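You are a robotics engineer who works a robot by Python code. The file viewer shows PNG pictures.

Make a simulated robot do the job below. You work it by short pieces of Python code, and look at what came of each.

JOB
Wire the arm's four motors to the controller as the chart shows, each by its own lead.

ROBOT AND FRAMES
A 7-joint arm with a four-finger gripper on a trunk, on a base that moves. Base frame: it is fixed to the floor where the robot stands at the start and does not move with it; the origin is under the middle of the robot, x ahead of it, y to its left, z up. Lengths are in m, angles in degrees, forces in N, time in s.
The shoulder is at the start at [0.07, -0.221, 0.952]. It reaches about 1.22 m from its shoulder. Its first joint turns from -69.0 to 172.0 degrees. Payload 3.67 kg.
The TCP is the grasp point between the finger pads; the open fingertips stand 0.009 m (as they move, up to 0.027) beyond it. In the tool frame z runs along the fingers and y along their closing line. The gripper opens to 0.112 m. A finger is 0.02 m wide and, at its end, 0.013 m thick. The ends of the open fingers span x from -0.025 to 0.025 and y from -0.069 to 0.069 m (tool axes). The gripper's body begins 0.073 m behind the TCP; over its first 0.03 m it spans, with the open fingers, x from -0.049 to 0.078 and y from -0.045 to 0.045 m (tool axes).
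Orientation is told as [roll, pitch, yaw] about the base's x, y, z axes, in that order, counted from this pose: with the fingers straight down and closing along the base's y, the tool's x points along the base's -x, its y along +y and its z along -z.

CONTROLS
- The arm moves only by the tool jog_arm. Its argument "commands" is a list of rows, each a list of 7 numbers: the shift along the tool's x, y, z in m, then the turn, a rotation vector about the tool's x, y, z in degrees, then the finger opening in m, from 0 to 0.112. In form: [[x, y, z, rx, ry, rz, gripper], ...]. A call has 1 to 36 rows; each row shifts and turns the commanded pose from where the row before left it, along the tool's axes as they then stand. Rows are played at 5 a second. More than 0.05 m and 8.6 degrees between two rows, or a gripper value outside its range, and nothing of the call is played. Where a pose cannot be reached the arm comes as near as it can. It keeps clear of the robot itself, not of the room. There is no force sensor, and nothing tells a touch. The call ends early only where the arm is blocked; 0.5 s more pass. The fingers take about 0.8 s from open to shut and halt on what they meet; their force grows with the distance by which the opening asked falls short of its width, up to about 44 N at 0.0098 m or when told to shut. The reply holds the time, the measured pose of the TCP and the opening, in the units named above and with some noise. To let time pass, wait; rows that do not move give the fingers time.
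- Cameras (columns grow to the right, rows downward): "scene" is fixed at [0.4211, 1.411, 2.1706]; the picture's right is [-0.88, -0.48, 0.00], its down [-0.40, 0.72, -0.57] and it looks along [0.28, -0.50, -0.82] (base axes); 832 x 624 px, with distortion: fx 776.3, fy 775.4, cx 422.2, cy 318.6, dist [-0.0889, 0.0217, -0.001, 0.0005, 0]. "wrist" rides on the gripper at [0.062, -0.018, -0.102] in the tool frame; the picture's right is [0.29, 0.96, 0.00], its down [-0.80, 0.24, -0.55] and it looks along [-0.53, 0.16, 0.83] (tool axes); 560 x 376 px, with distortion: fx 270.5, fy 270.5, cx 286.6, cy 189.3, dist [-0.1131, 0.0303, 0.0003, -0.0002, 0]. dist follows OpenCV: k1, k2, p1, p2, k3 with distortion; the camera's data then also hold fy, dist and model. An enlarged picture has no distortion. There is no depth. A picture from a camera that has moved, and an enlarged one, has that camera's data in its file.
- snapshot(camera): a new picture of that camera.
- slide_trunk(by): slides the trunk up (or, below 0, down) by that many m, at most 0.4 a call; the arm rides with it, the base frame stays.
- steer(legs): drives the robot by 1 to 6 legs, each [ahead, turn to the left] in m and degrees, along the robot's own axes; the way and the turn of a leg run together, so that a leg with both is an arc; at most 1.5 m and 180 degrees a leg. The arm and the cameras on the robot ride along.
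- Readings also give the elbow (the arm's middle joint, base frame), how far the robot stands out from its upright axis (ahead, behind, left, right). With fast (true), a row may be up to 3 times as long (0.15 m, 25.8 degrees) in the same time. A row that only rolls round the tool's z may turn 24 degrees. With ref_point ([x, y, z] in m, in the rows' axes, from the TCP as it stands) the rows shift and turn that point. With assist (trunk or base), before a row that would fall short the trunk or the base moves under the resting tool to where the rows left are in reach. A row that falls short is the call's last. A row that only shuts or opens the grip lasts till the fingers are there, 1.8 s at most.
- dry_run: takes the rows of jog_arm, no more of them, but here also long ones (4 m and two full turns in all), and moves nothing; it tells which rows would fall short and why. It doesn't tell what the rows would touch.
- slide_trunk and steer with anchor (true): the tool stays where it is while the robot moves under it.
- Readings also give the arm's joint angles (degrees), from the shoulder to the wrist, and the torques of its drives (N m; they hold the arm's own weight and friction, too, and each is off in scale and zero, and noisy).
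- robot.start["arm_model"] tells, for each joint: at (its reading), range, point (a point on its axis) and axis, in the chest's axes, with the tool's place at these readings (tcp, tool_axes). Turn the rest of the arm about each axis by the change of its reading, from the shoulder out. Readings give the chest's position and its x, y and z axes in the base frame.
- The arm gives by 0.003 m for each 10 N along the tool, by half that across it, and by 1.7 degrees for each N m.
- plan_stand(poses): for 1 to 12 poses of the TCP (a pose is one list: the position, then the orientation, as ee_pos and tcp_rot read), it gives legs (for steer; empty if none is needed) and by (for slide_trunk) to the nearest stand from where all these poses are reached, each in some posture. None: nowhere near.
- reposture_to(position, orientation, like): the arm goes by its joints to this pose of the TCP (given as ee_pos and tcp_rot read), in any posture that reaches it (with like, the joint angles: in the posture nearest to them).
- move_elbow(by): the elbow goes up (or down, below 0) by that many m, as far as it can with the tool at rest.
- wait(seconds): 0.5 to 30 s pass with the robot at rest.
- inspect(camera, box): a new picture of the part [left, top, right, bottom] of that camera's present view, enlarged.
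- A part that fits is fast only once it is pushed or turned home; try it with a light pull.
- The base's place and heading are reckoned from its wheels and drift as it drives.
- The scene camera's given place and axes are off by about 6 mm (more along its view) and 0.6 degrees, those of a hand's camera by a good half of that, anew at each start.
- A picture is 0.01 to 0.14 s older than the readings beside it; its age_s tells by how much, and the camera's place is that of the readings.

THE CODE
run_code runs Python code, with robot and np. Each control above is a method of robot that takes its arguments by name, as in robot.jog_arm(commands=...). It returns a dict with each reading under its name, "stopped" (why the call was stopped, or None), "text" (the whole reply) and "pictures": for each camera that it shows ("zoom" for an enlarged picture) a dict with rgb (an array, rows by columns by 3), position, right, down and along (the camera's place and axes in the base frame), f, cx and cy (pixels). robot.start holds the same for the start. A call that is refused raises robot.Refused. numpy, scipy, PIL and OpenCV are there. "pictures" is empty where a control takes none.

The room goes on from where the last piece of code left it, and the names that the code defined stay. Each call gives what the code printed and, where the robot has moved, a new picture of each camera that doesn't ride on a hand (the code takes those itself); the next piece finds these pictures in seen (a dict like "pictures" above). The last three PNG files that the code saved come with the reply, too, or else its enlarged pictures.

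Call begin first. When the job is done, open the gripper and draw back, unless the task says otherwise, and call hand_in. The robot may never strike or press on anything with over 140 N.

Request:
begin()

```text
The code runs in /workdir/runs/start0.
time_s: 0.0
ee_pos: [0.5008, 0.1964, 1.1908]
tcp_rot: [0.0, 0.0, 0.0]
finger_gap: 0.112
joint angles: [169.6, -3.2, 48.8, 90.6, -5.8, -80.2, 49.6]
joint torques: [21.63, 16.72, 2.35, -16.8, 0.07, 0.1, -0.07]
elbow: [0.1889, -0.1625, 1.4555]
trunk travel left (down, up): [-0.4, 0.44]
robot x, y, heading: [0.0022, -0.0017, -0.1]
stands out: [0.561, 0.28, 0.3, 0.3]
chest position: [-0.0003, 0.0002, 0.952]
chest axes: [[1.0, 0.0, -0.0001], [0.0, 1.0, 0.0001], [0.0001, -0.0001, 1.0]]
at 0 s; pictures: scene
```

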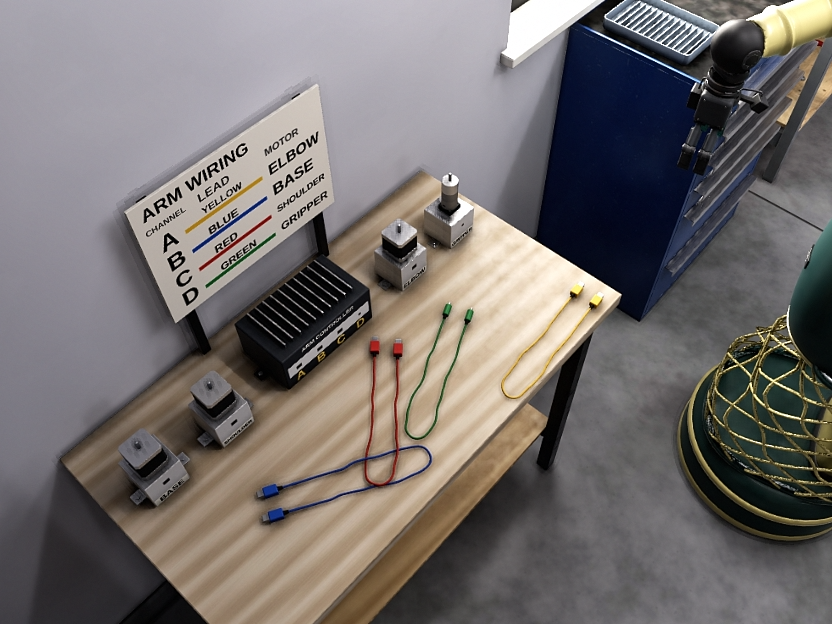

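```python
import json
print(robot.start.keys())
print({k:v for k,v in robot.start.items() if k not in ('pictures',)})
p=robot.start['pictures']['scene']
print({k:v for k,v in p.items() if k!='rgb'})
r=robot.inspect(camera='scene',box=[110,70,350,330])
r=robot.inspect(camera='scene',box=[220,240,400,400])
r=robot.inspect(camera='scene',box=[360,160,500,300])
```

```text
dict_keys(['stopped', 'text', 'time_s', 'ee_pos', 'tcp_rot', 'finger_gap', 'joint angles', 'joint torques', 'elbow', 'trunk travel left (down, up)', 'robot x, y, heading', 'stands out', 'chest position', 'chest axes', 'pictures', 'arm_model'])
{'stopped': None, 'text': 'time_s: 0.0\nee_pos: [0.5008, 0.1964, 1.1908]\ntcp_rot: [0.0, 0.0, 0.0]\nfinger_gap: 0.112\njoint angles: [169.6, -3.2, 48.8, 90.6, -5.8, -80.2, 49.6]\njoint torques: [21.63, 16.72, 2.35, -16.8, 0.07, 0.1, -0.07]\nelbow: [0.1889, -0.1625, 1.4555]\ntrunk travel left (down, up): [-0.4, 0.44]\nrobot x, y, heading: [0.0022, -0.0017, -0.1]\nstands out: [0.561, 0.28, 0.3, 0.3]\nchest position: [-0.0003, 0.0002, 0.952]\nchest axes: [[1.0, 0.0, -0.0001], [0.0, 1.0, 0.0001], [0.0001, -0.0001, 1.0]]', 'time_s': 0.0, 'ee_pos': [0.5008, 0.1964, 1.1908], 'tcp_rot': [0.0, 0.0, 0.0], 'finger_gap': 0.112, 'joint angles': [169.6, -3.2, 48.8, 90.6, -5.8, -80.2, 49.6], 'joint torques': [21.63, 16.72, 2.35, -16.8, 0.07, 0.1, -0.07], 'elbow': [0.1889, -0.1625, 1.4555], 'trunk travel left (down, up)': [-0.4, 0.44], 'robot x, y, heading': [0.0022, -0.0017, -0.1], 'stands out': [0.561, 0.28, 0.3, 0.3], 'chest position': [-0.0003, 0.0002, 0.952], 'chest axes': [[1.0, 0.0, -0.0001], [0.0, 1.0, 0.0001], [0.0001, -0.0001, 1.0]], 'arm_model': {'at': [169.6, -3.15, 48.76, 90.56, -5.84, -80.23, 49.59], 'range': [[-66.0, 170.0], [-23.0, 147.0], [-147.0, 147.0], [2.0, 144.0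], [-164.0, 164.0], [-115.0, 115.0], [-172.0, 172.0]], 'point': [[0.0699, -0.1361, 0.0001], [0.0699, -0.2214, 0.0001], [0.098, -0.2128, 0.1533], [0.187, -0.1653, 0.505], [0.292, -0.0478, 0.5148], [0.5006, 0.1971, 0.4595], [0.5007, 0.1971, 0.4045]], 'axis': [[0.0, -1.0, 0.0001], [0.9836, 0.0, -0.1805], [0.1802, 0.0551, 0.9821], [-0.7461, 0.6582, 0.1], [0.6391, 0.7502, -0.1693], [0.7612, -0.6485, 0.0003], [0.0005, 0.0001, -1.0]], 'slides': [False, False, False, False, False, False, False], 'tcp': [0.5007, 0.1971, 0.238], 'tool_axes': [[-1.0, 0.0002, -0.0005], [0.0002, 1.0, 0.0001], [0.0005, 0.0001, -1.0]]}}
{'position': array([0.4211, 1.411 , 2.1706]), 'right': array([-0.876 , -0.4824,  0.    ]), 'down': array([-0.3951,  0.7174, -0.5738]), 'along': array([ 0.2768, -0.5026, -0.819 ]), 'f': 776.3, 'cx': 422.2, 'cy': 318.6, 'fy': 775.4, 'dist': array([-0.0889,  0.0217, -0.001 ,  0.0005,  0.    ]), 'model': 'radial', 'age_s': 0.022}
at 0 s; pictures: 002_zoom.png, 003_zoom.png, 004_zoom.png
```

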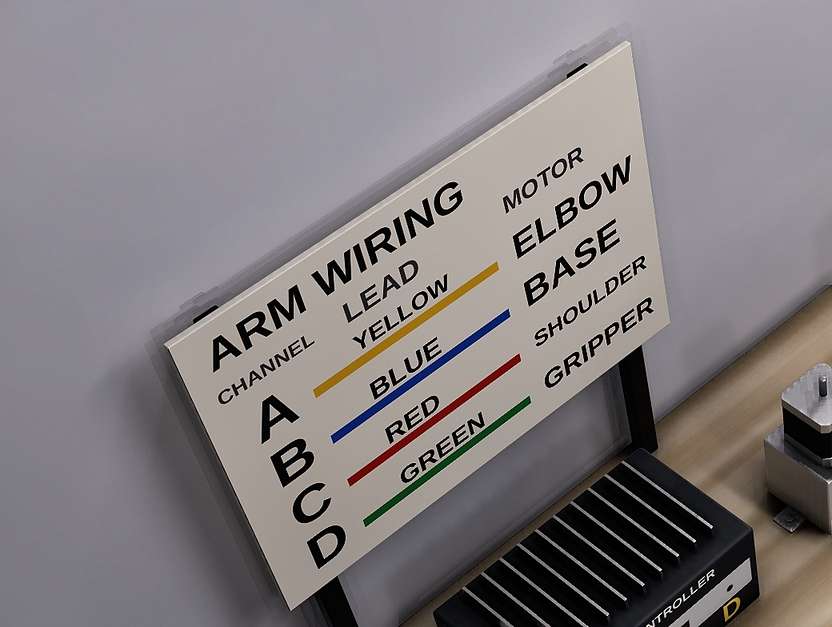

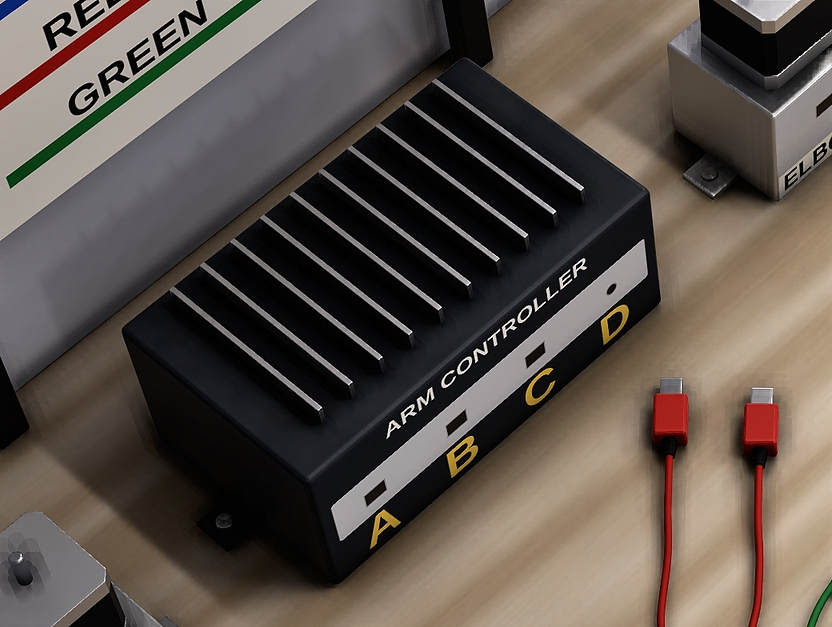

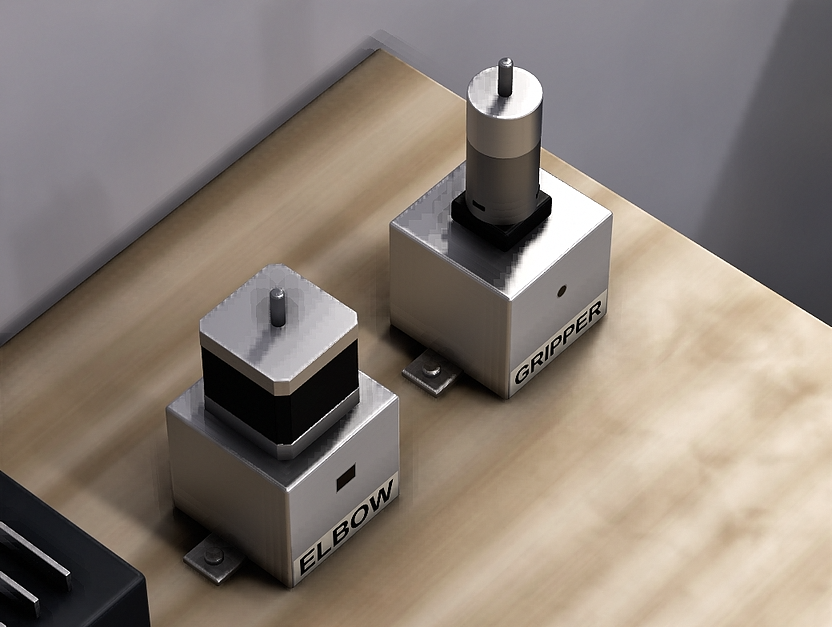

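```python
r=robot.inspect(camera='scene',box=[100,360,300,530])
r=robot.inspect(camera='scene',box=[350,270,630,470])
r=robot.snapshot(camera='wrist')
print(r['text'])
print({k:v for k,v in r['pictures']['wrist'].items() if k!='rgb'})
from PIL import Image
import glob
print(glob.glob('*'))
```

```text
taken
{'position': array([0.4407, 0.1791, 1.293 ]), 'right': array([-2.882e-01,  9.576e-01,  1.000e-04]), 'down': array([0.7981, 0.2401, 0.5526]), 'along': array([ 0.5292,  0.1594, -0.8334]), 'f': 270.5, 'cx': 286.6, 'cy': 189.3, 'fy': 270.5, 'dist': array([-0.1131,  0.0303,  0.0003, -0.0002,  0.    ]), 'model': 'radial', 'age_s': 0.047}
['now.json', 'printed.txt', 'pics']
at 0 s; pictures: 005_zoom.png, 006_zoom.png
```

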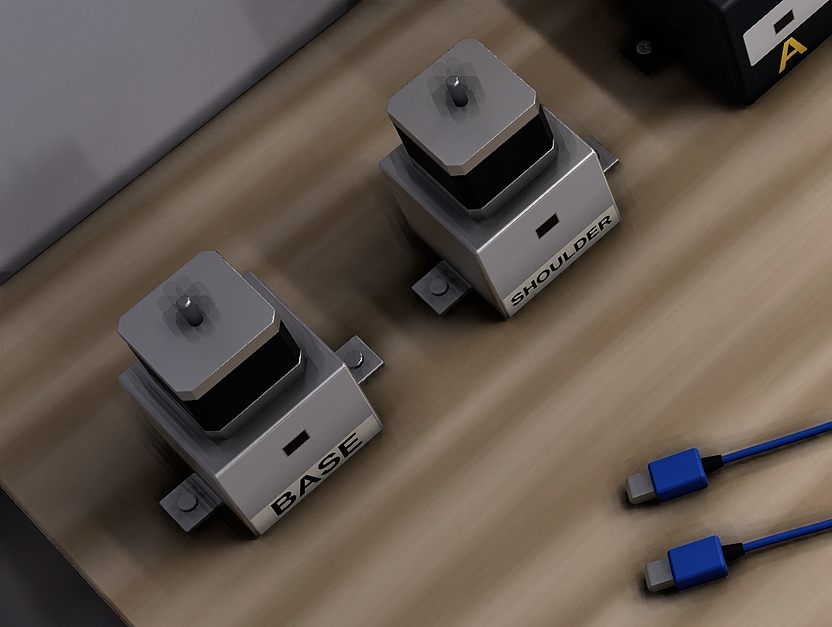

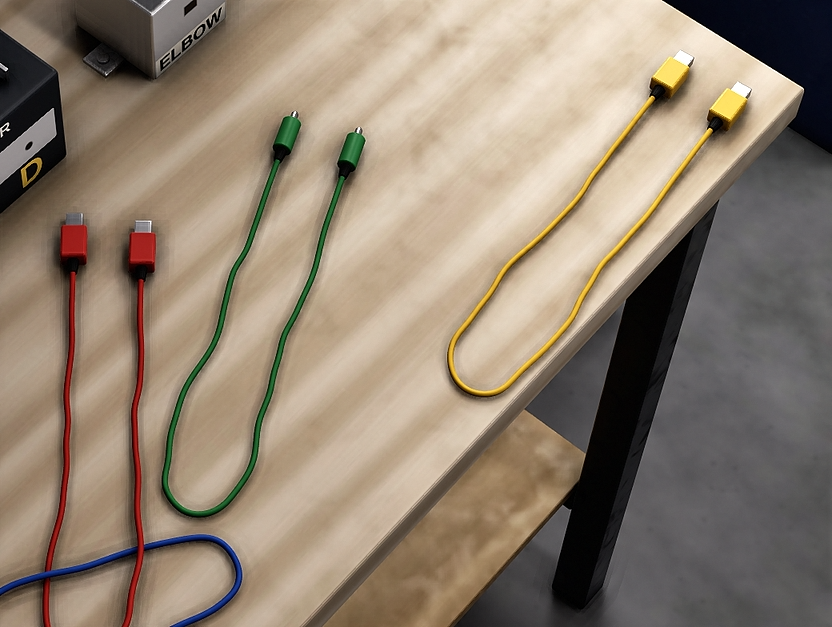

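```python
import cv2, time
from scipy.spatial.transform import Rotation as Rot
from scipy.optimize import least_squares
np.set_printoptions(precision=4,suppress=True,linewidth=150)
def save(p,name,scale=1):
    im=Image.fromarray(np.asarray(p['rgb'] if isinstance(p,dict) else p).astype(np.uint8))
    if scale!=1: im=im.resize((int(im.width*scale),int(im.height*scale)),Image.LANCZOS)
    im.save(name)
def KD(p):
    K=np.array([[p['f'],0,p['cx']],[0,p.get('fy',p['f']),p['cy']],[0,0,1.]])
    D=np.array(p['dist'],float) if p.get('dist') is not None else np.zeros(5)
    return K,D
def CR(p): return np.array([p['right'],p['down'],p['along']]).T
def ray(p,u,v):
    K,D=KD(p)
    x=cv2.undistortPointsIter(np.array([[[u,v]]],float),K,D,None,None,(3,50,1e-10))[0,0]
    d=CR(p)@np.array([x[0],x[1],1.]); return np.array(p['position']),d/np.linalg.norm(d)
def onz(p,u,v,z):
    o,d=ray(p,u,v); return o+d*(z-o[2])/d[2]
def proj(p,X):
    K,D=KD(p); X=np.atleast_2d(X).astype(float)
    c=(X-np.array(p['position']))@np.linalg.inv(CR(p)).T
    return cv2.projectPoints(c,np.zeros(3),np.zeros(3),K,D)[0][:,0]
def tri(obs):
    A=np.zeros((3,3));b=np.zeros(3)
    for p,u,v in obs:
        o,d=ray(p,u,v);M=np.eye(3)-np.outer(d,d);A+=M;b+=M@o
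    X=np.linalg.solve(A,b)
    return X,[proj(p,X)[0]-[u,v] for p,u,v in obs]
S0=robot.start['pictures']['scene']
W0=r['pictures']['wrist']
save(W0,'w.png',2)
for z in (0.7,0.75,0.8,0.85):
    print(z,[onz(S0,u,v,z)[:2] for u,v in [(421,168),(621,295),(60,459),(316,622)]])
print(onz(S0,546,468,0), onz(S0,640,320,0))
```

```text
0.7 [array([1.1595, 0.077 ]), array([0.5373, 0.2207]), array([1.4092, 1.1899]), array([0.7602, 1.2003])]
0.75 [array([1.1344, 0.1223]), array([0.5333, 0.2612]), array([1.3756, 1.1974]), array([0.7487, 1.2074])]
0.8 [array([1.1093, 0.1677]), array([0.5294, 0.3016]), array([1.342, 1.205]), array([0.7371, 1.2146])]
0.85 [array([1.0842, 0.213 ]), array([0.5254, 0.3421]), array([1.3084, 1.2125]), array([0.7256, 1.2218])]
[0.5605 0.3822 0.    ] [ 0.497  -0.2762  0.    ]
at 0 s; pictures: w.png
```

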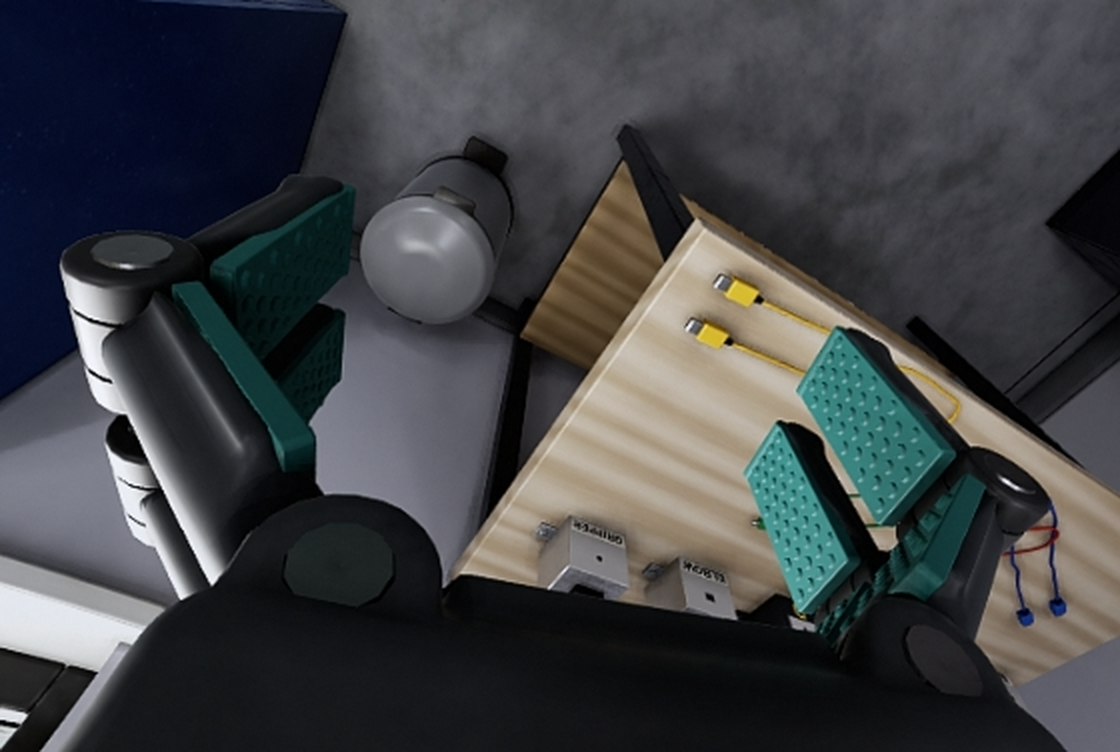

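```python
print(tri([(S0,621,295),(W0,697/2,219/2)]))
print(tri([(S0,597,301),(W0,741/2,292/2)]))
print(tri([(S0,577,291),(W0,710/2,333/2)]))
print(tri([(S0,454.5,225),(W0,598/2,558/2)]))
print(tri([(S0,418.5,267),(W0,710/2,597/2)]))
print(tri([(S0,273,516),(W0,1057/2,607/2)]))
```

```text
(array([0.5354, 0.3235, 0.8298]), [array([-3.2587, -2.2377]), array([ 2.2685, -4.5449])])
(array([0.5758, 0.3806, 0.8536]), [array([-4.2645, -3.4728]), array([ 3.3281, -5.814 ])])
(array([0.6235, 0.3728, 0.8504]), [array([-3.8771, -3.7652]), array([ 3.2302, -5.402 ])])
(array([0.9219, 0.3592, 0.8859]), [array([-1.3262, -3.3823]), array([ 2.0732, -2.8269])])
(array([0.9332, 0.5085, 0.8995]), [array([-2.5272, -5.4645]), array([ 2.9731, -4.3563])])
(array([0.9005, 1.1019, 0.8525]), [array([-2.9869, -3.642 ]), array([ 1.6246, -2.2013])])
at 0 s; pictures: none, as the robot has not moved
```

```python
R0=np.diag([-1.,1,-1])
def rpy2R(rpy): return Rot.from_euler('xyz',rpy,degrees=True).as_matrix()@R0
def R2rpy(R): return Rot.from_matrix(R@R0.T).as_euler('xyz',degrees=True)
last={'r':robot.start}
def pose(r=None):
    r=r or last['r']; return np.array(r['ee_pos']),rpy2R(r['tcp_rot'])
def rows_to(p0,Ra,p1,Rb,g,step=0.04,astep=7.5):
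    rv=Rot.from_matrix(Ra.T@Rb).as_rotvec()
    n=int(max(1,np.ceil(np.linalg.norm(p1-p0)/step),np.ceil(np.degrees(np.linalg.norm(rv))/astep)))
    rows=[];R=Ra.copy()
    for i in range(n):
        rows.append(list(R.T@(p1-p0)/n)+list(np.degrees(rv)/n)+[g])
        R=R@Rot.from_rotvec(rv/n).as_matrix()
    return [[float(x) for x in r_] for r_ in rows]
print(onz(W0,525,112,0),onz(W0,455,162,0),onz(W0,313,65,0))
p,R=pose()
rows=rows_to(p,R,np.array([0.45,0.2,1.3]),rpy2R([0,-20,80]),0.112)
print(robot.dry_run(commands=rows)['text'])
```

```text
[0.4435 1.4729 0.    ] [0.8136 1.2776 0.    ] [0.5875 0.3471 0.    ]
every row is in reach
at 0 s; pictures: scene
```

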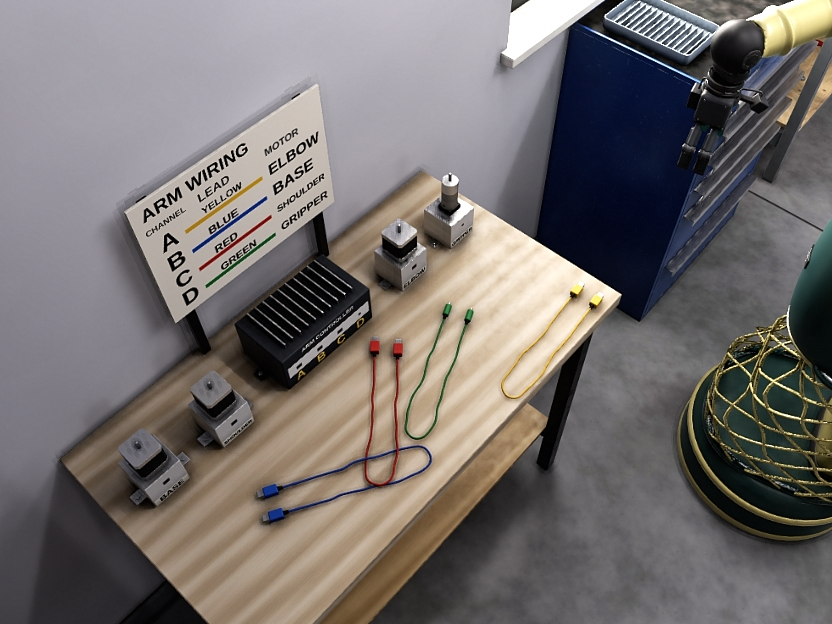

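```python
r=robot.jog_arm(commands=rows); last['r']=r; print(r['text']); print(r['pictures'].keys())
w=robot.snapshot(camera='wrist'); W1=w['pictures']['wrist']; save(W1,'w.png',2); print(w.keys())
```

```text
time_s: 2.7
ee_pos: [0.4508, 0.1997, 1.2986]
tcp_rot: [0.0, -20.0, 79.9]
finger_gap: 0.112
joint angles: [150.2, 15.9, 85.3, 91.6, -31.1, -80.0, -1.2]
joint torques: [26.52, 5.95, 10.58, -14.59, 0.05, 0.7, -0.02]
elbow: [0.3269, -0.3293, 1.3924]
joints allow a turn about the tool's z of: [190.0, -190.0]
trunk travel left (down, up): [-0.4, 0.44]
robot x, y, heading: [0.0022, -0.0017, -0.1]
stands out: [0.529, 0.28, 0.3, 0.405]
chest position: [-0.0003, 0.0002, 0.9521]
chest axes: [[1.0, 0.0, -0.0001], [0.0, 1.0, 0.0001], [0.0001, -0.0001, 1.0]]
dict_keys([])
dict_keys(['stopped', 'text', 'taken', 'pictures'])
at 3 s; pictures: scene, w.png
```

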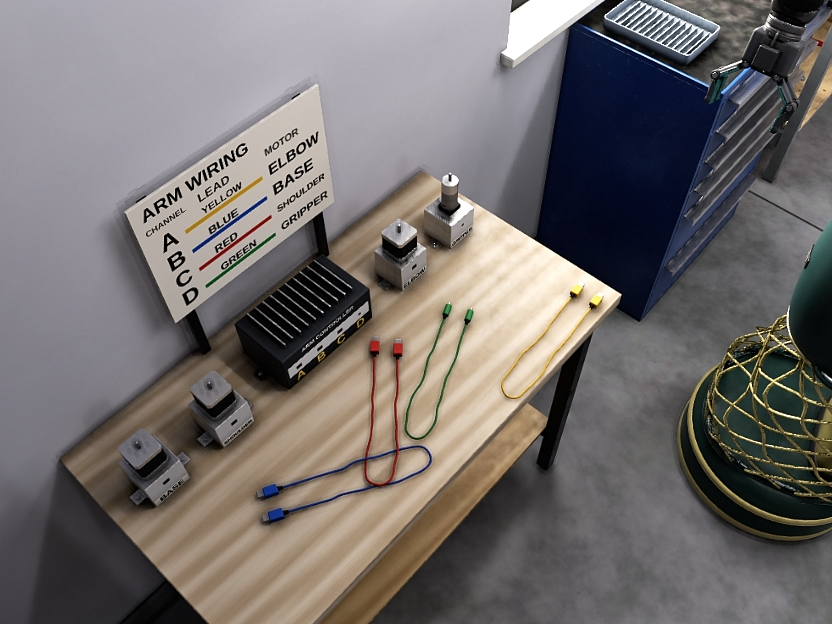

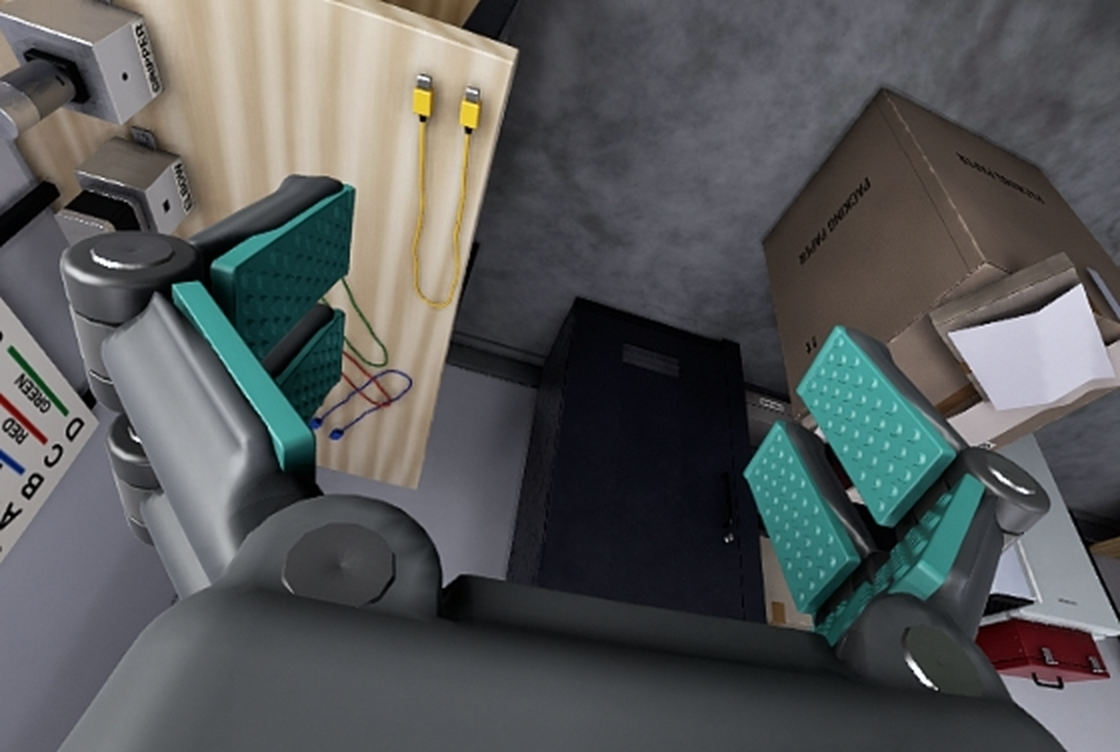

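```python
for n,(u,v) in dict(box1=(884,89),box2=(763,243),box3=(1040,168),lock1=(577,297),lock2=(741,345)).items():
    print(n,onz(W1,u/2,v/2,0))
print(tri([(S0,621,295),(W0,697/2,219/2),(W1,517/2,48/2)]))
print(tri([(W0,741/2,292/2),(W1,470/2,113/2)]))
print(tri([(W0,598/2,558/2),(W1,124/2,76/2)]))
print(tri([(W0,710/2,597/2),(W1,166/2,205/2)]))
print(onz(W1,416/2,488/2,0.84))
```

```text
box1 [-0.225   0.5924  0.    ]
box2 [-0.1035  1.1021  0.    ]
box3 [-0.743  0.704  0.   ]
lock1 [0.4402 1.4481 0.    ]
lock2 [-0.1963  1.5721  0.    ]
(array([0.5375, 0.3215, 0.8272]), [array([-4.0837, -2.532 ]), array([ 0.4317, -4.1885]), array([1.7223, 1.6557])])
(array([0.5782, 0.3668, 0.8781]), [array([-0.618 , -1.0149]), array([-0.6211,  0.8551])])
(array([0.9025, 0.3464, 0.911 ]), [array([-0.1249, -0.1513]), array([-0.0496,  0.2266])])
(array([0.9354, 0.4976, 0.9109]), [array([-0.519, -0.438]), array([-0.013 ,  0.6807])])
[0.7689 1.3351 0.84  ]
at 3 s; pictures: none, as the robot has not moved
```

```python
G={'g':0.112}
def jog(rows,**k):
    r=None
    for i in range(0,len(rows),36):
        r=robot.jog_arm(commands=rows[i:i+36],**k); last['r']=r
        if r['stopped']: print('STOPPED',r['stopped']); break
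    return r
def goto(p1,rpy,g=None,step=0.04,astep=7.5,check=True):
    if g is not None: G['g']=g
    p,R=pose(); Rb=rpy2R(rpy) if np.shape(rpy)==(3,) else rpy
    rows=rows_to(p,R,np.array(p1,float),Rb,G['g'],step,astep)
    if check and len(rows)<=36:
        t=robot.dry_run(commands=rows)['text']
        if 'every row is in reach' not in t: print('DRY',t); return None
    return jog(rows)
def snap(name=None,scale=2):
    p=robot.snapshot(camera='wrist')['pictures']['wrist']
    if name: save(p,name,scale)
    return p
r=goto([0.3,0.45,1.3],[0,-15,115]); print(r['text'])
W2=snap('w.png')
```

```text
time_s: 4.8
ee_pos: [0.2974, 0.4497, 1.2986]
tcp_rot: [-0.1, -15.1, 115.1]
finger_gap: 0.112
joint angles: [149.8, -13.6, 98.0, 67.2, -26.7, -88.0, -22.9]
joint torques: [22.53, 24.4, 9.93, -14.48, 0.04, 0.48, 0.02]
elbow: [0.318, -0.0605, 1.3807]
joints allow a turn about the tool's z of: [100.0, 0.0]
trunk travel left (down, up): [-0.4, 0.44]
robot x, y, heading: [0.0022, -0.0017, -0.1]
stands out: [0.403, 0.28, 0.504, 0.303]
chest position: [-0.0003, -0.0, 0.952]
chest axes: [[1.0, -0.0001, -0.0002], [0.0001, 1.0, 0.0004], [0.0002, -0.0004, 1.0]]
at 5 s; pictures: scene, w.png
```

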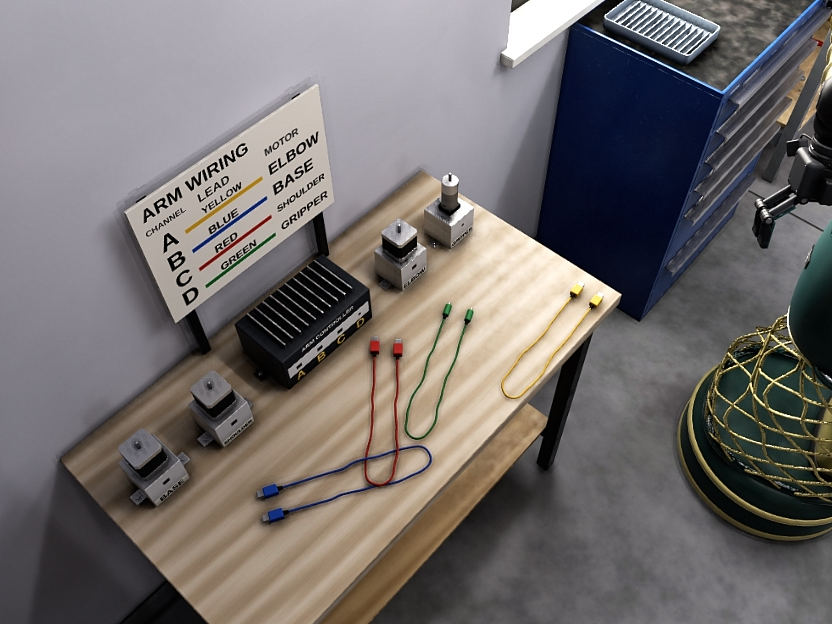

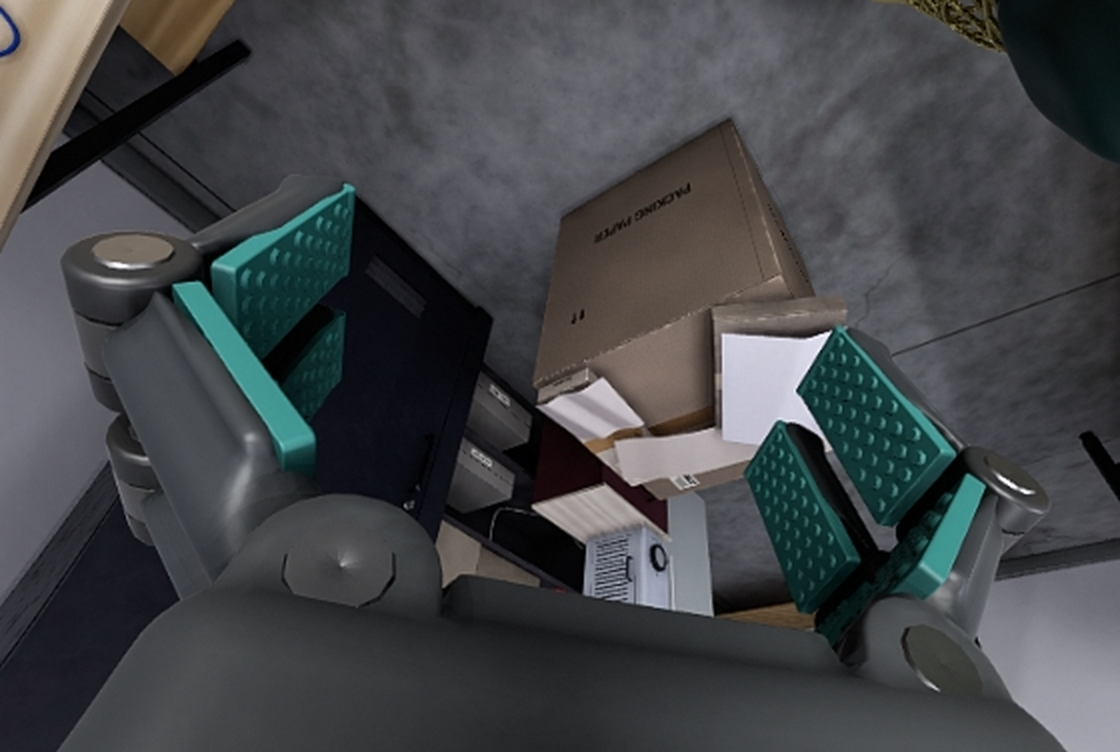

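```python
print(tri([(W1,884/2,89/2),(W2,731/2,120/2)]))
print(tri([(W1,763/2,243/2),(W2,562/2,216/2)]))
print(tri([(W1,985/2,262/2),(W2,783/2,278/2)]))
print(onz(W2,731/2,120/2,0),onz(W2,562/2,216/2,0),onz(W2,250/2,50/2,0))
AM=robot.start['arm_model']
def FK(q):
    T=np.eye(4)
    for i in range(7):
        a=np.array(AM['axis'][i]);a/=np.linalg.norm(a);pt=np.array(AM['point'][i])
        Ri=Rot.from_rotvec(a*np.radians(q[i]-AM['at'][i])).as_matrix()
        Ti=np.eye(4);Ti[:3,:3]=Ri;Ti[:3,3]=pt-Ri@pt;T=T@Ti
    return T[:3,:3]@np.array(AM['tcp'])+T[:3,3],T[:3,:3]@np.array(AM['tool_axes']).T
r=last['r'];pp,RR=FK(r['joint angles']);print(pp+r['chest position'],R2rpy(RR))
for z in (0.84,0.88):
  print([onz(S0,u,v,z)[:2] for u,v in [(597,301),(577,291),(447,310),(469,316),(375,347),(398,349),(270,491),(275,515)]])
print([onz(S0,u,v,0.91)[:2] for u,v in [(454.5,225),(418.5,267),(231,421),(171,474),(301,366),(356,312)]])
```

```text
(array([-0.2251,  0.5947, -0.0052]), [array([-0.5162,  0.0137]), array([0.4038, 0.2275])])
(array([-0.0966,  1.097 ,  0.0085]), [array([-0.6014,  0.0414]), array([0.5762, 0.2396])])
(array([-0.2267,  0.5983,  0.6386]), [array([0.7444, 0.186 ]), array([-0.5483, -0.4306])])
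[-0.2206  0.5947  0.    ] [-0.0959  1.1025  0.    ] [0.7893 1.271  0.    ]
[0.2969 0.452  1.2984] [ -0.0682 -14.9623 115.1374]
[array([0.5659, 0.3742]), array([0.6138, 0.3701]), array([0.8357, 0.5498]), array([0.788 , 0.5412]), array([0.921, 0.703]), array([0.8775, 0.6846]), array([0.9285, 1.0652]), array([0.8943, 1.0987])]
[array([0.5616, 0.4054]), array([0.608 , 0.4013]), array([0.8232, 0.5757]), array([0.777 , 0.5674]), array([0.906 , 0.7243]), array([0.8638, 0.7064]), array([0.9133, 1.0756]), array([0.8801, 1.1081])]
[array([0.9055, 0.3863]), array([0.9172, 0.5262]), array([1.0428, 1.0064]), array([1.073 , 1.1436]), array([0.9963, 0.8457]), array([0.9707, 0.6871])]
at 5 s; pictures: none, as the robot has not moved
```

```python
r=goto([0.42,0.0,1.3],[0,0,10]); print(r['text'])
r=goto([0.42,-0.15,1.3],[0,0,0]); print(r['text'])
```

```text
time_s: 8.3
ee_pos: [0.4199, 0.0011, 1.3015]
tcp_rot: [0.1, 0.2, 9.7]
finger_gap: 0.112
joint angles: [159.4, 27.4, 75.6, 98.7, -26.9, -101.4, 60.1]
joint torques: [21.82, -2.48, 9.15, -14.64, -0.14, -0.02, -0.13]
elbow: [0.2451, -0.4296, 1.3948]
joints allow a turn about the tool's z of: [120.0, -250.0]
trunk travel left (down, up): [-0.4, 0.44]
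robot x, y, heading: [0.0022, -0.0017, -0.1]
stands out: [0.477, 0.28, 0.3, 0.514]
chest position: [-0.0007, 0.0005, 0.9523]
chest axes: [[1.0, 0.0, 0.0003], [0.0, 1.0, -0.0002], [-0.0003, 0.0002, 1.0]]
time_s: 9.5
ee_pos: [0.4238, -0.1514, 1.3008]
tcp_rot: [-0.1, 0.0, 0.5]
finger_gap: 0.112
joint angles: [163.2, 41.4, 70.2, 103.8, -31.0, -108.2, 62.1]
joint torques: [20.12, -12.09, 9.9, -13.59, 0.11, 0.15, -0.1]
elbow: [0.2028, -0.5383, 1.3458]
joints allow a turn about the tool's z of: [110.0, -240.0]
trunk travel left (down, up): [-0.4, 0.44]
robot x, y, heading: [0.0022, -0.0017, -0.1]
stands out: [0.484, 0.28, 0.3, 0.631]
chest position: [-0.0003, -0.0, 0.9523]
chest axes: [[1.0, 0.0002, -0.0001], [-0.0002, 1.0, 0.0003], [0.0001, -0.0003, 1.0]]
at 9 s; pictures: scene
```

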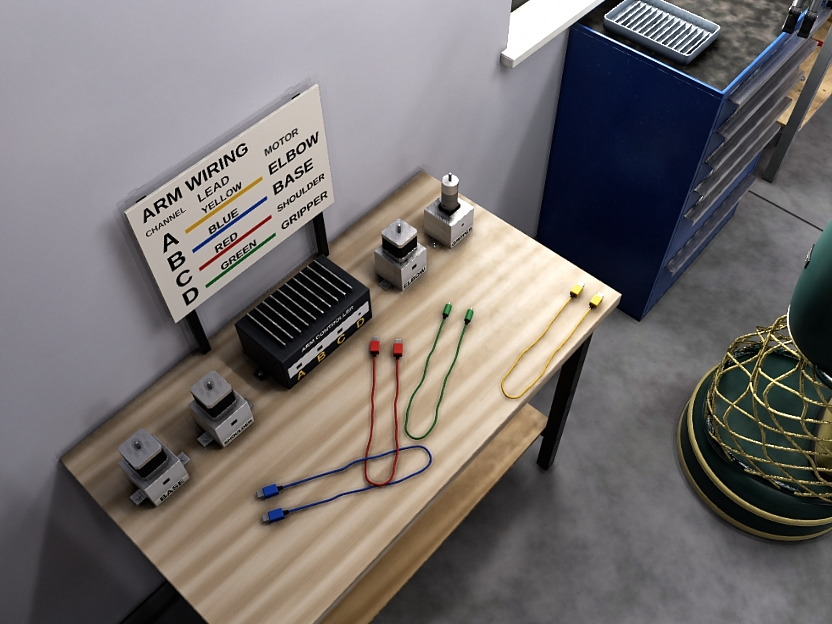

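```python
r=robot.slide_trunk(by=0.12,anchor=True); last['r']=r; print(r['text'])
r=robot.steer(legs=[[0,72.5],[0.45,0]]); last['r']=r; print(r['text'])
```

```text
time_s: 11.8
ee_pos: [0.4242, -0.1526, 1.301]
tcp_rot: [-0.1, -0.1, 0.2]
finger_gap: 0.112
joint angles: [160.2, 46.2, 68.0, 118.0, -35.3, -98.0, 65.9]
joint torques: [21.27, -15.39, 12.05, -13.32, 0.09, 0.01, -0.02]
elbow: [0.2152, -0.572, 1.4249]
trunk travel left (down, up): [-0.52, 0.32]
robot x, y, heading: [0.0022, -0.0017, -0.1]
stands out: [0.48, 0.28, 0.3, 0.663]
chest position: [-0.0005, -0.0006, 1.0694]
chest axes: [[1.0, 0.0, -0.0001], [0.0, 1.0, 0.0005], [0.0001, -0.0005, 1.0]]
time_s: 18.2
ee_pos: [0.4128, 0.7675, 1.3008]
tcp_rot: [-0.2, -0.1, 71.6]
finger_gap: 0.112
joint angles: [160.3, 46.1, 67.9, 117.9, -35.2, -98.1, 65.8]
joint torques: [21.92, -13.97, 10.94, -13.42, 0.01, -0.03, -0.05]
elbow: [0.7418, 0.4363, 1.429]
trunk travel left (down, up): [-0.518, 0.322]
robot x, y, heading: [0.1321, 0.4151, 71.2]
stands out: [0.481, 0.28, 0.3, 0.662]
chest position: [0.1321, 0.4135, 1.0701]
chest axes: [[0.3196, 0.9475, -0.0003], [-0.9475, 0.3196, 0.0004], [0.0005, 0.0002, 1.0]]
at 18 s; pictures: scene
```

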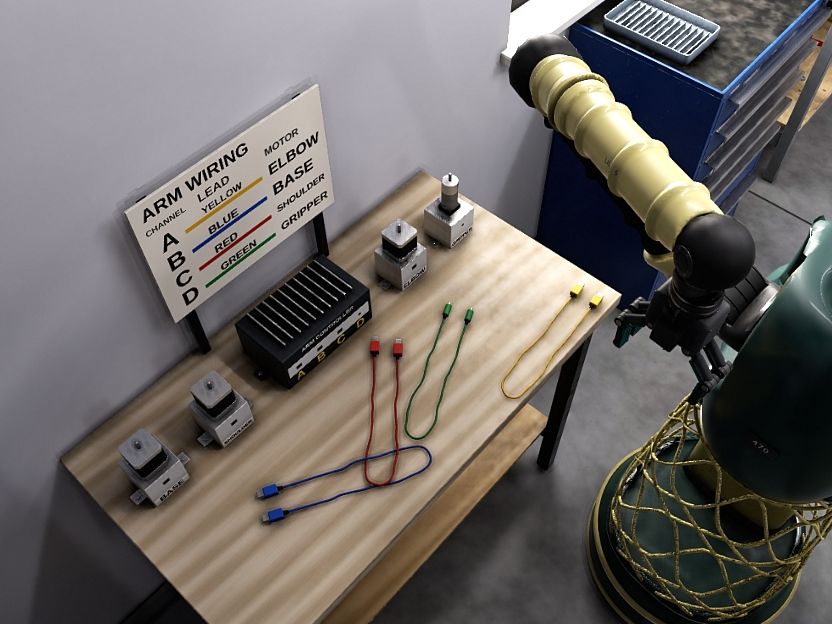

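```python
r=robot.steer(legs=[[0,3.8],[0.5,0]]); last['r']=r; print(r['stopped'],r['robot x, y, heading'])
if not r['stopped']:
    r=robot.steer(legs=[[0,10-r['robot x, y, heading'][2]]]); last['r']=r; print(r['text'])
```

```text
None [0.2613, 0.9042, 74.1]
time_s: 24.7
ee_pos: [0.7058, 0.8365, 1.3019]
tcp_rot: [-0.2, -0.1, 11.1]
finger_gap: 0.112
joint angles: [160.4, 46.1, 67.8, 117.9, -35.1, -98.0, 65.7]
joint torques: [20.23, -15.0, 10.44, -13.08, 0.05, -0.11, -0.06]
elbow: [0.5798, 0.3827, 1.4269]
trunk travel left (down, up): [-0.518, 0.322]
robot x, y, heading: [0.2629, 0.9042, 11.0]
stands out: [0.479, 0.28, 0.3, 0.662]
chest position: [0.2619, 0.9027, 1.0695]
chest axes: [[0.9816, 0.1908, 0.0001], [-0.1908, 0.9816, 0.0004], [0.0, -0.0004, 1.0]]
at 25 s; pictures: scene
```

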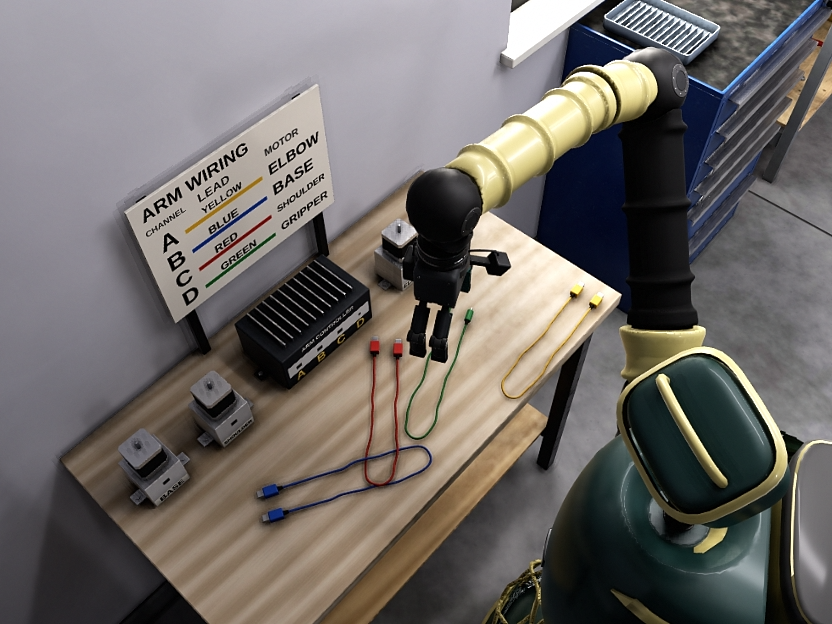

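```python
YAW=-12.7
r=goto([0.85,0.78,1.08],[0,0,YAW]); print(r['text'])
V=[snap('w.png')]
P=[robot.snapshot(camera='wrist')['pictures']['wrist'] for i in range(6)]
for p in P: print(p['position'],p['along'],p['right'])
for i in range(4):
    r=robot.wait(seconds=0.5); print(r['ee_pos'],r['tcp_rot'],r['joint angles'],r['joint torques'])
```

```text
time_s: 26.6
ee_pos: [0.8518, 0.7785, 1.0788]
tcp_rot: [0.0, -0.2, -12.5]
finger_gap: 0.112
joint angles: [145.2, 54.3, 54.3, 123.7, -59.0, -84.6, 81.7]
joint torques: [28.0, -17.84, 15.61, -8.94, -0.1, 0.23, 0.1]
elbow: [0.6543, 0.3438, 1.3283]
joints allow a turn about the tool's z of: [110.0, -260.0]
trunk travel left (down, up): [-0.518, 0.322]
robot x, y, heading: [0.2629, 0.9042, 11.1]
stands out: [0.612, 0.28, 0.3, 0.719]
chest position: [0.2618, 0.9026, 1.0696]
chest axes: [[0.9814, 0.192, 0.0002], [-0.192, 0.9814, 0.0005], [-0.0001, -0.0005, 1.0]]
[0.7885 0.7764 1.1811] [ 0.5542  0.0411 -0.8314] [-0.0723  0.9974  0.0011]
[0.7885 0.7764 1.1811] [ 0.5542  0.0411 -0.8314] [-0.0723  0.9974  0.0011]
[0.7885 0.7764 1.1811] [ 0.5542  0.0411 -0.8314] [-0.0723  0.9974  0.0011]
[0.7885 0.7764 1.1811] [ 0.5542  0.0411 -0.8314] [-0.0723  0.9974  0.0011]
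[0.7885 0.7764 1.1811] [ 0.5542  0.0411 -0.8314] [-0.0723  0.9974  0.0011]
[0.7885 0.7764 1.1811] [ 0.5542  0.0411 -0.8314] [-0.0723  0.9974  0.0011]
[0.8521, 0.7788, 1.0789] [0.0, 0.1, -12.6] [145.1, 54.2, 54.3, 123.6, -58.8, -84.6, 81.7] [28.13, -17.61, 15.22, -8.37, -0.11, 0.21, -0.01]
[0.8523, 0.7788, 1.0788] [0.0, 0.1, -12.5] [145.2, 54.2, 54.3, 123.7, -58.8, -84.6, 81.7] [28.97, -18.01, 15.39, -8.91, 0.03, 0.09, -0.04]
[0.8523, 0.7787, 1.0788] [0.0, 0.1, -12.5] [145.2, 54.2, 54.3, 123.7, -58.8, -84.6, 81.7] [28.43, -17.62, 16.23, -9.25, 0.06, 0.05, 0.04]
[0.8523, 0.7787, 1.0788] [0.0, 0.1, -12.5] [145.2, 54.2, 54.3, 123.7, -58.8, -84.6, 81.7] [28.32, -17.4, 15.36, -8.67, 0.02, 0.09, 0.07]
at 29 s; pictures: scene, w.png
```

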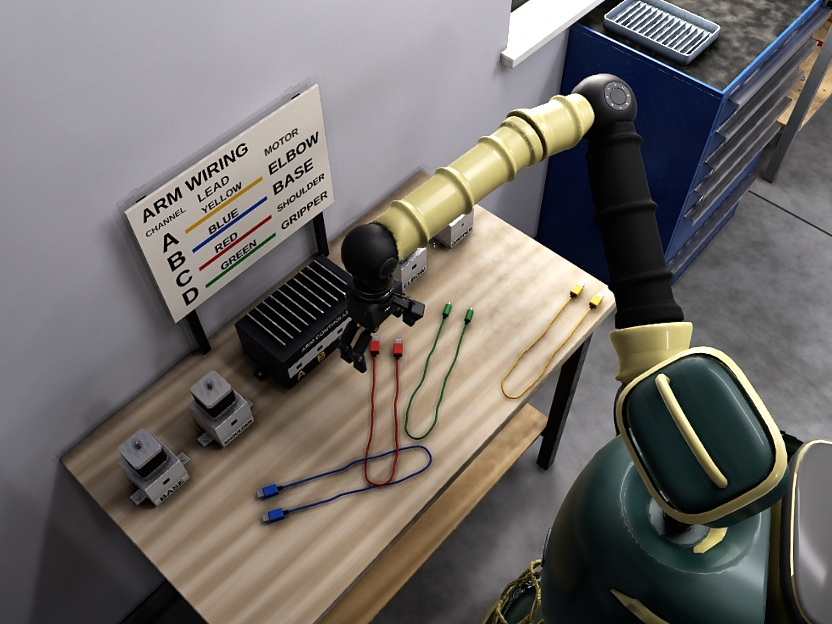

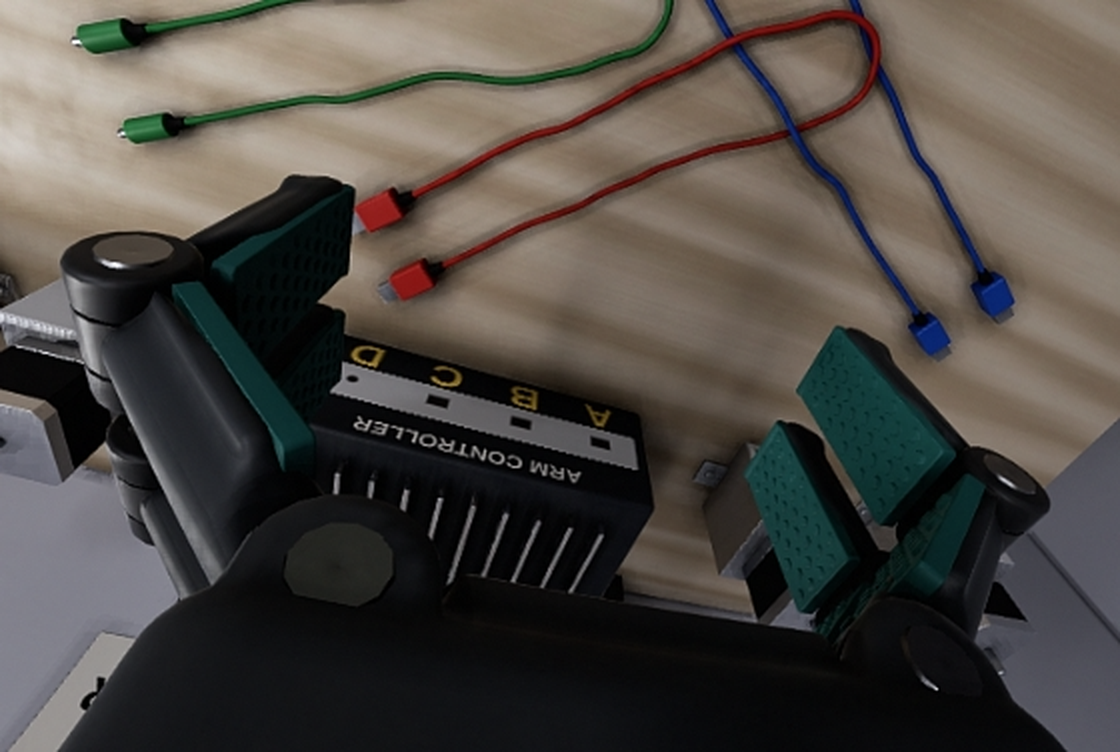

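```python
def zoom(box,name=None,cam='wrist',scale=1):
    p=robot.inspect(camera=cam,box=[int(round(b)) for b in box])['pictures']['zoom']
    if name: save(p,name,scale)
    return p
z=zoom([165,160,325,250],'a.png'); print(z['rgb'].shape,{k:v for k,v in z.items() if k!='rgb'})
z=zoom([340,0,460,90],'b.png'); print(z['rgb'].shape,{k:v for k,v in z.items() if k!='rgb'})
z=zoom([160,85,250,160],'c.png'); print(z['rgb'].shape,{k:v for k,v in z.items() if k!='rgb'})
```

```text
(375, 560, 3) {'position': array([0.7888, 0.7747, 1.1814]), 'right': array([-0.0724,  0.9974,  0.0006]), 'down': array([0.8306, 0.0599, 0.5537]), 'along': array([ 0.5521,  0.0406, -0.8328]), 'f': 924.6, 'cx': 427.5, 'cy': 132.2, 'age_s': 0.024}
(375, 560, 3) {'position': array([0.7888, 0.7747, 1.1814]), 'right': array([-0.0724,  0.9974,  0.0006]), 'down': array([0.8306, 0.0599, 0.5537]), 'along': array([ 0.5521,  0.0406, -0.8328]), 'f': 955.3, 'cx': -152.0, 'cy': 733.0, 'age_s': 0.024}
(375, 560, 3) {'position': array([0.7888, 0.7747, 1.1814]), 'right': array([-0.0724,  0.9974,  0.0006]), 'down': array([0.8306, 0.0599, 0.5537]), 'along': array([ 0.5521,  0.0406, -0.8328]), 'f': 1280.7, 'cx': 679.0, 'cy': 514.6, 'age_s': 0.024}
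at 29 s; pictures: a.png, b.png, c.png
```

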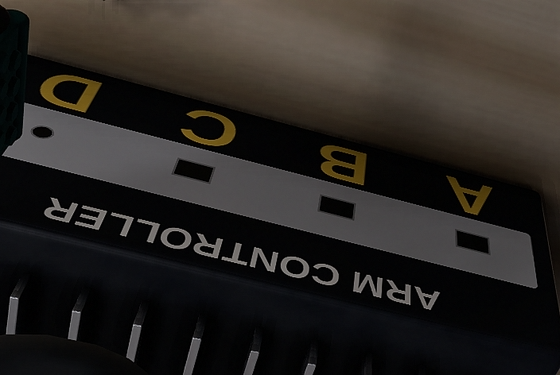

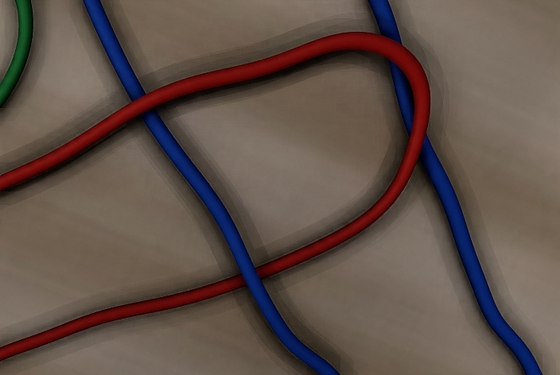

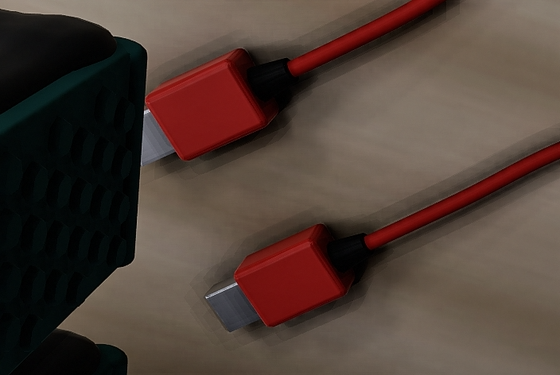

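```python
def settle():
    r=robot.wait(seconds=0.5); last['r']=r; return r
def zoomat(X,half=60,name=None,p=None,scale=1):
    p=p or robot.snapshot(camera='wrist')['pictures']['wrist']
    u,v=proj(p,X)[0]
    hw=half;hh=half*376/560
    u=np.clip(u,hw,560-hw);v=np.clip(v,hh,376-hh)
    return zoom([u-hw,v-hh,u+hw,v+hh],name,scale=scale)
settle()
Z1=zoom([165,160,325,250],'a.png')
goto([0.88,0.76,0.98],[0,-20,YAW]); print(settle()['text'])
V.append(snap('w.png'))
Z2=zoomat([0.99,0.77,0.9],130,'b.png',scale=2)
```

```text
time_s: 30.8
ee_pos: [0.8793, 0.7615, 0.9814]
tcp_rot: [-0.1, -20.2, -12.9]
finger_gap: 0.112
joint angles: [142.7, 55.5, 47.1, 134.6, -88.5, -75.2, 94.7]
joint torques: [27.93, -17.15, 14.48, -6.62, -0.55, 0.01, 0.02]
elbow: [0.6602, 0.3348, 1.3045]
trunk travel left (down, up): [-0.518, 0.322]
robot x, y, heading: [0.2629, 0.9042, 11.1]
stands out: [0.631, 0.28, 0.3, 0.726]
chest position: [0.2609, 0.9046, 1.0683]
chest axes: [[0.9814, 0.192, -0.0001], [-0.192, 0.9814, 0.0005], [0.0002, -0.0004, 1.0]]
at 31 s; pictures: scene, a.png, w.png, b.png
```

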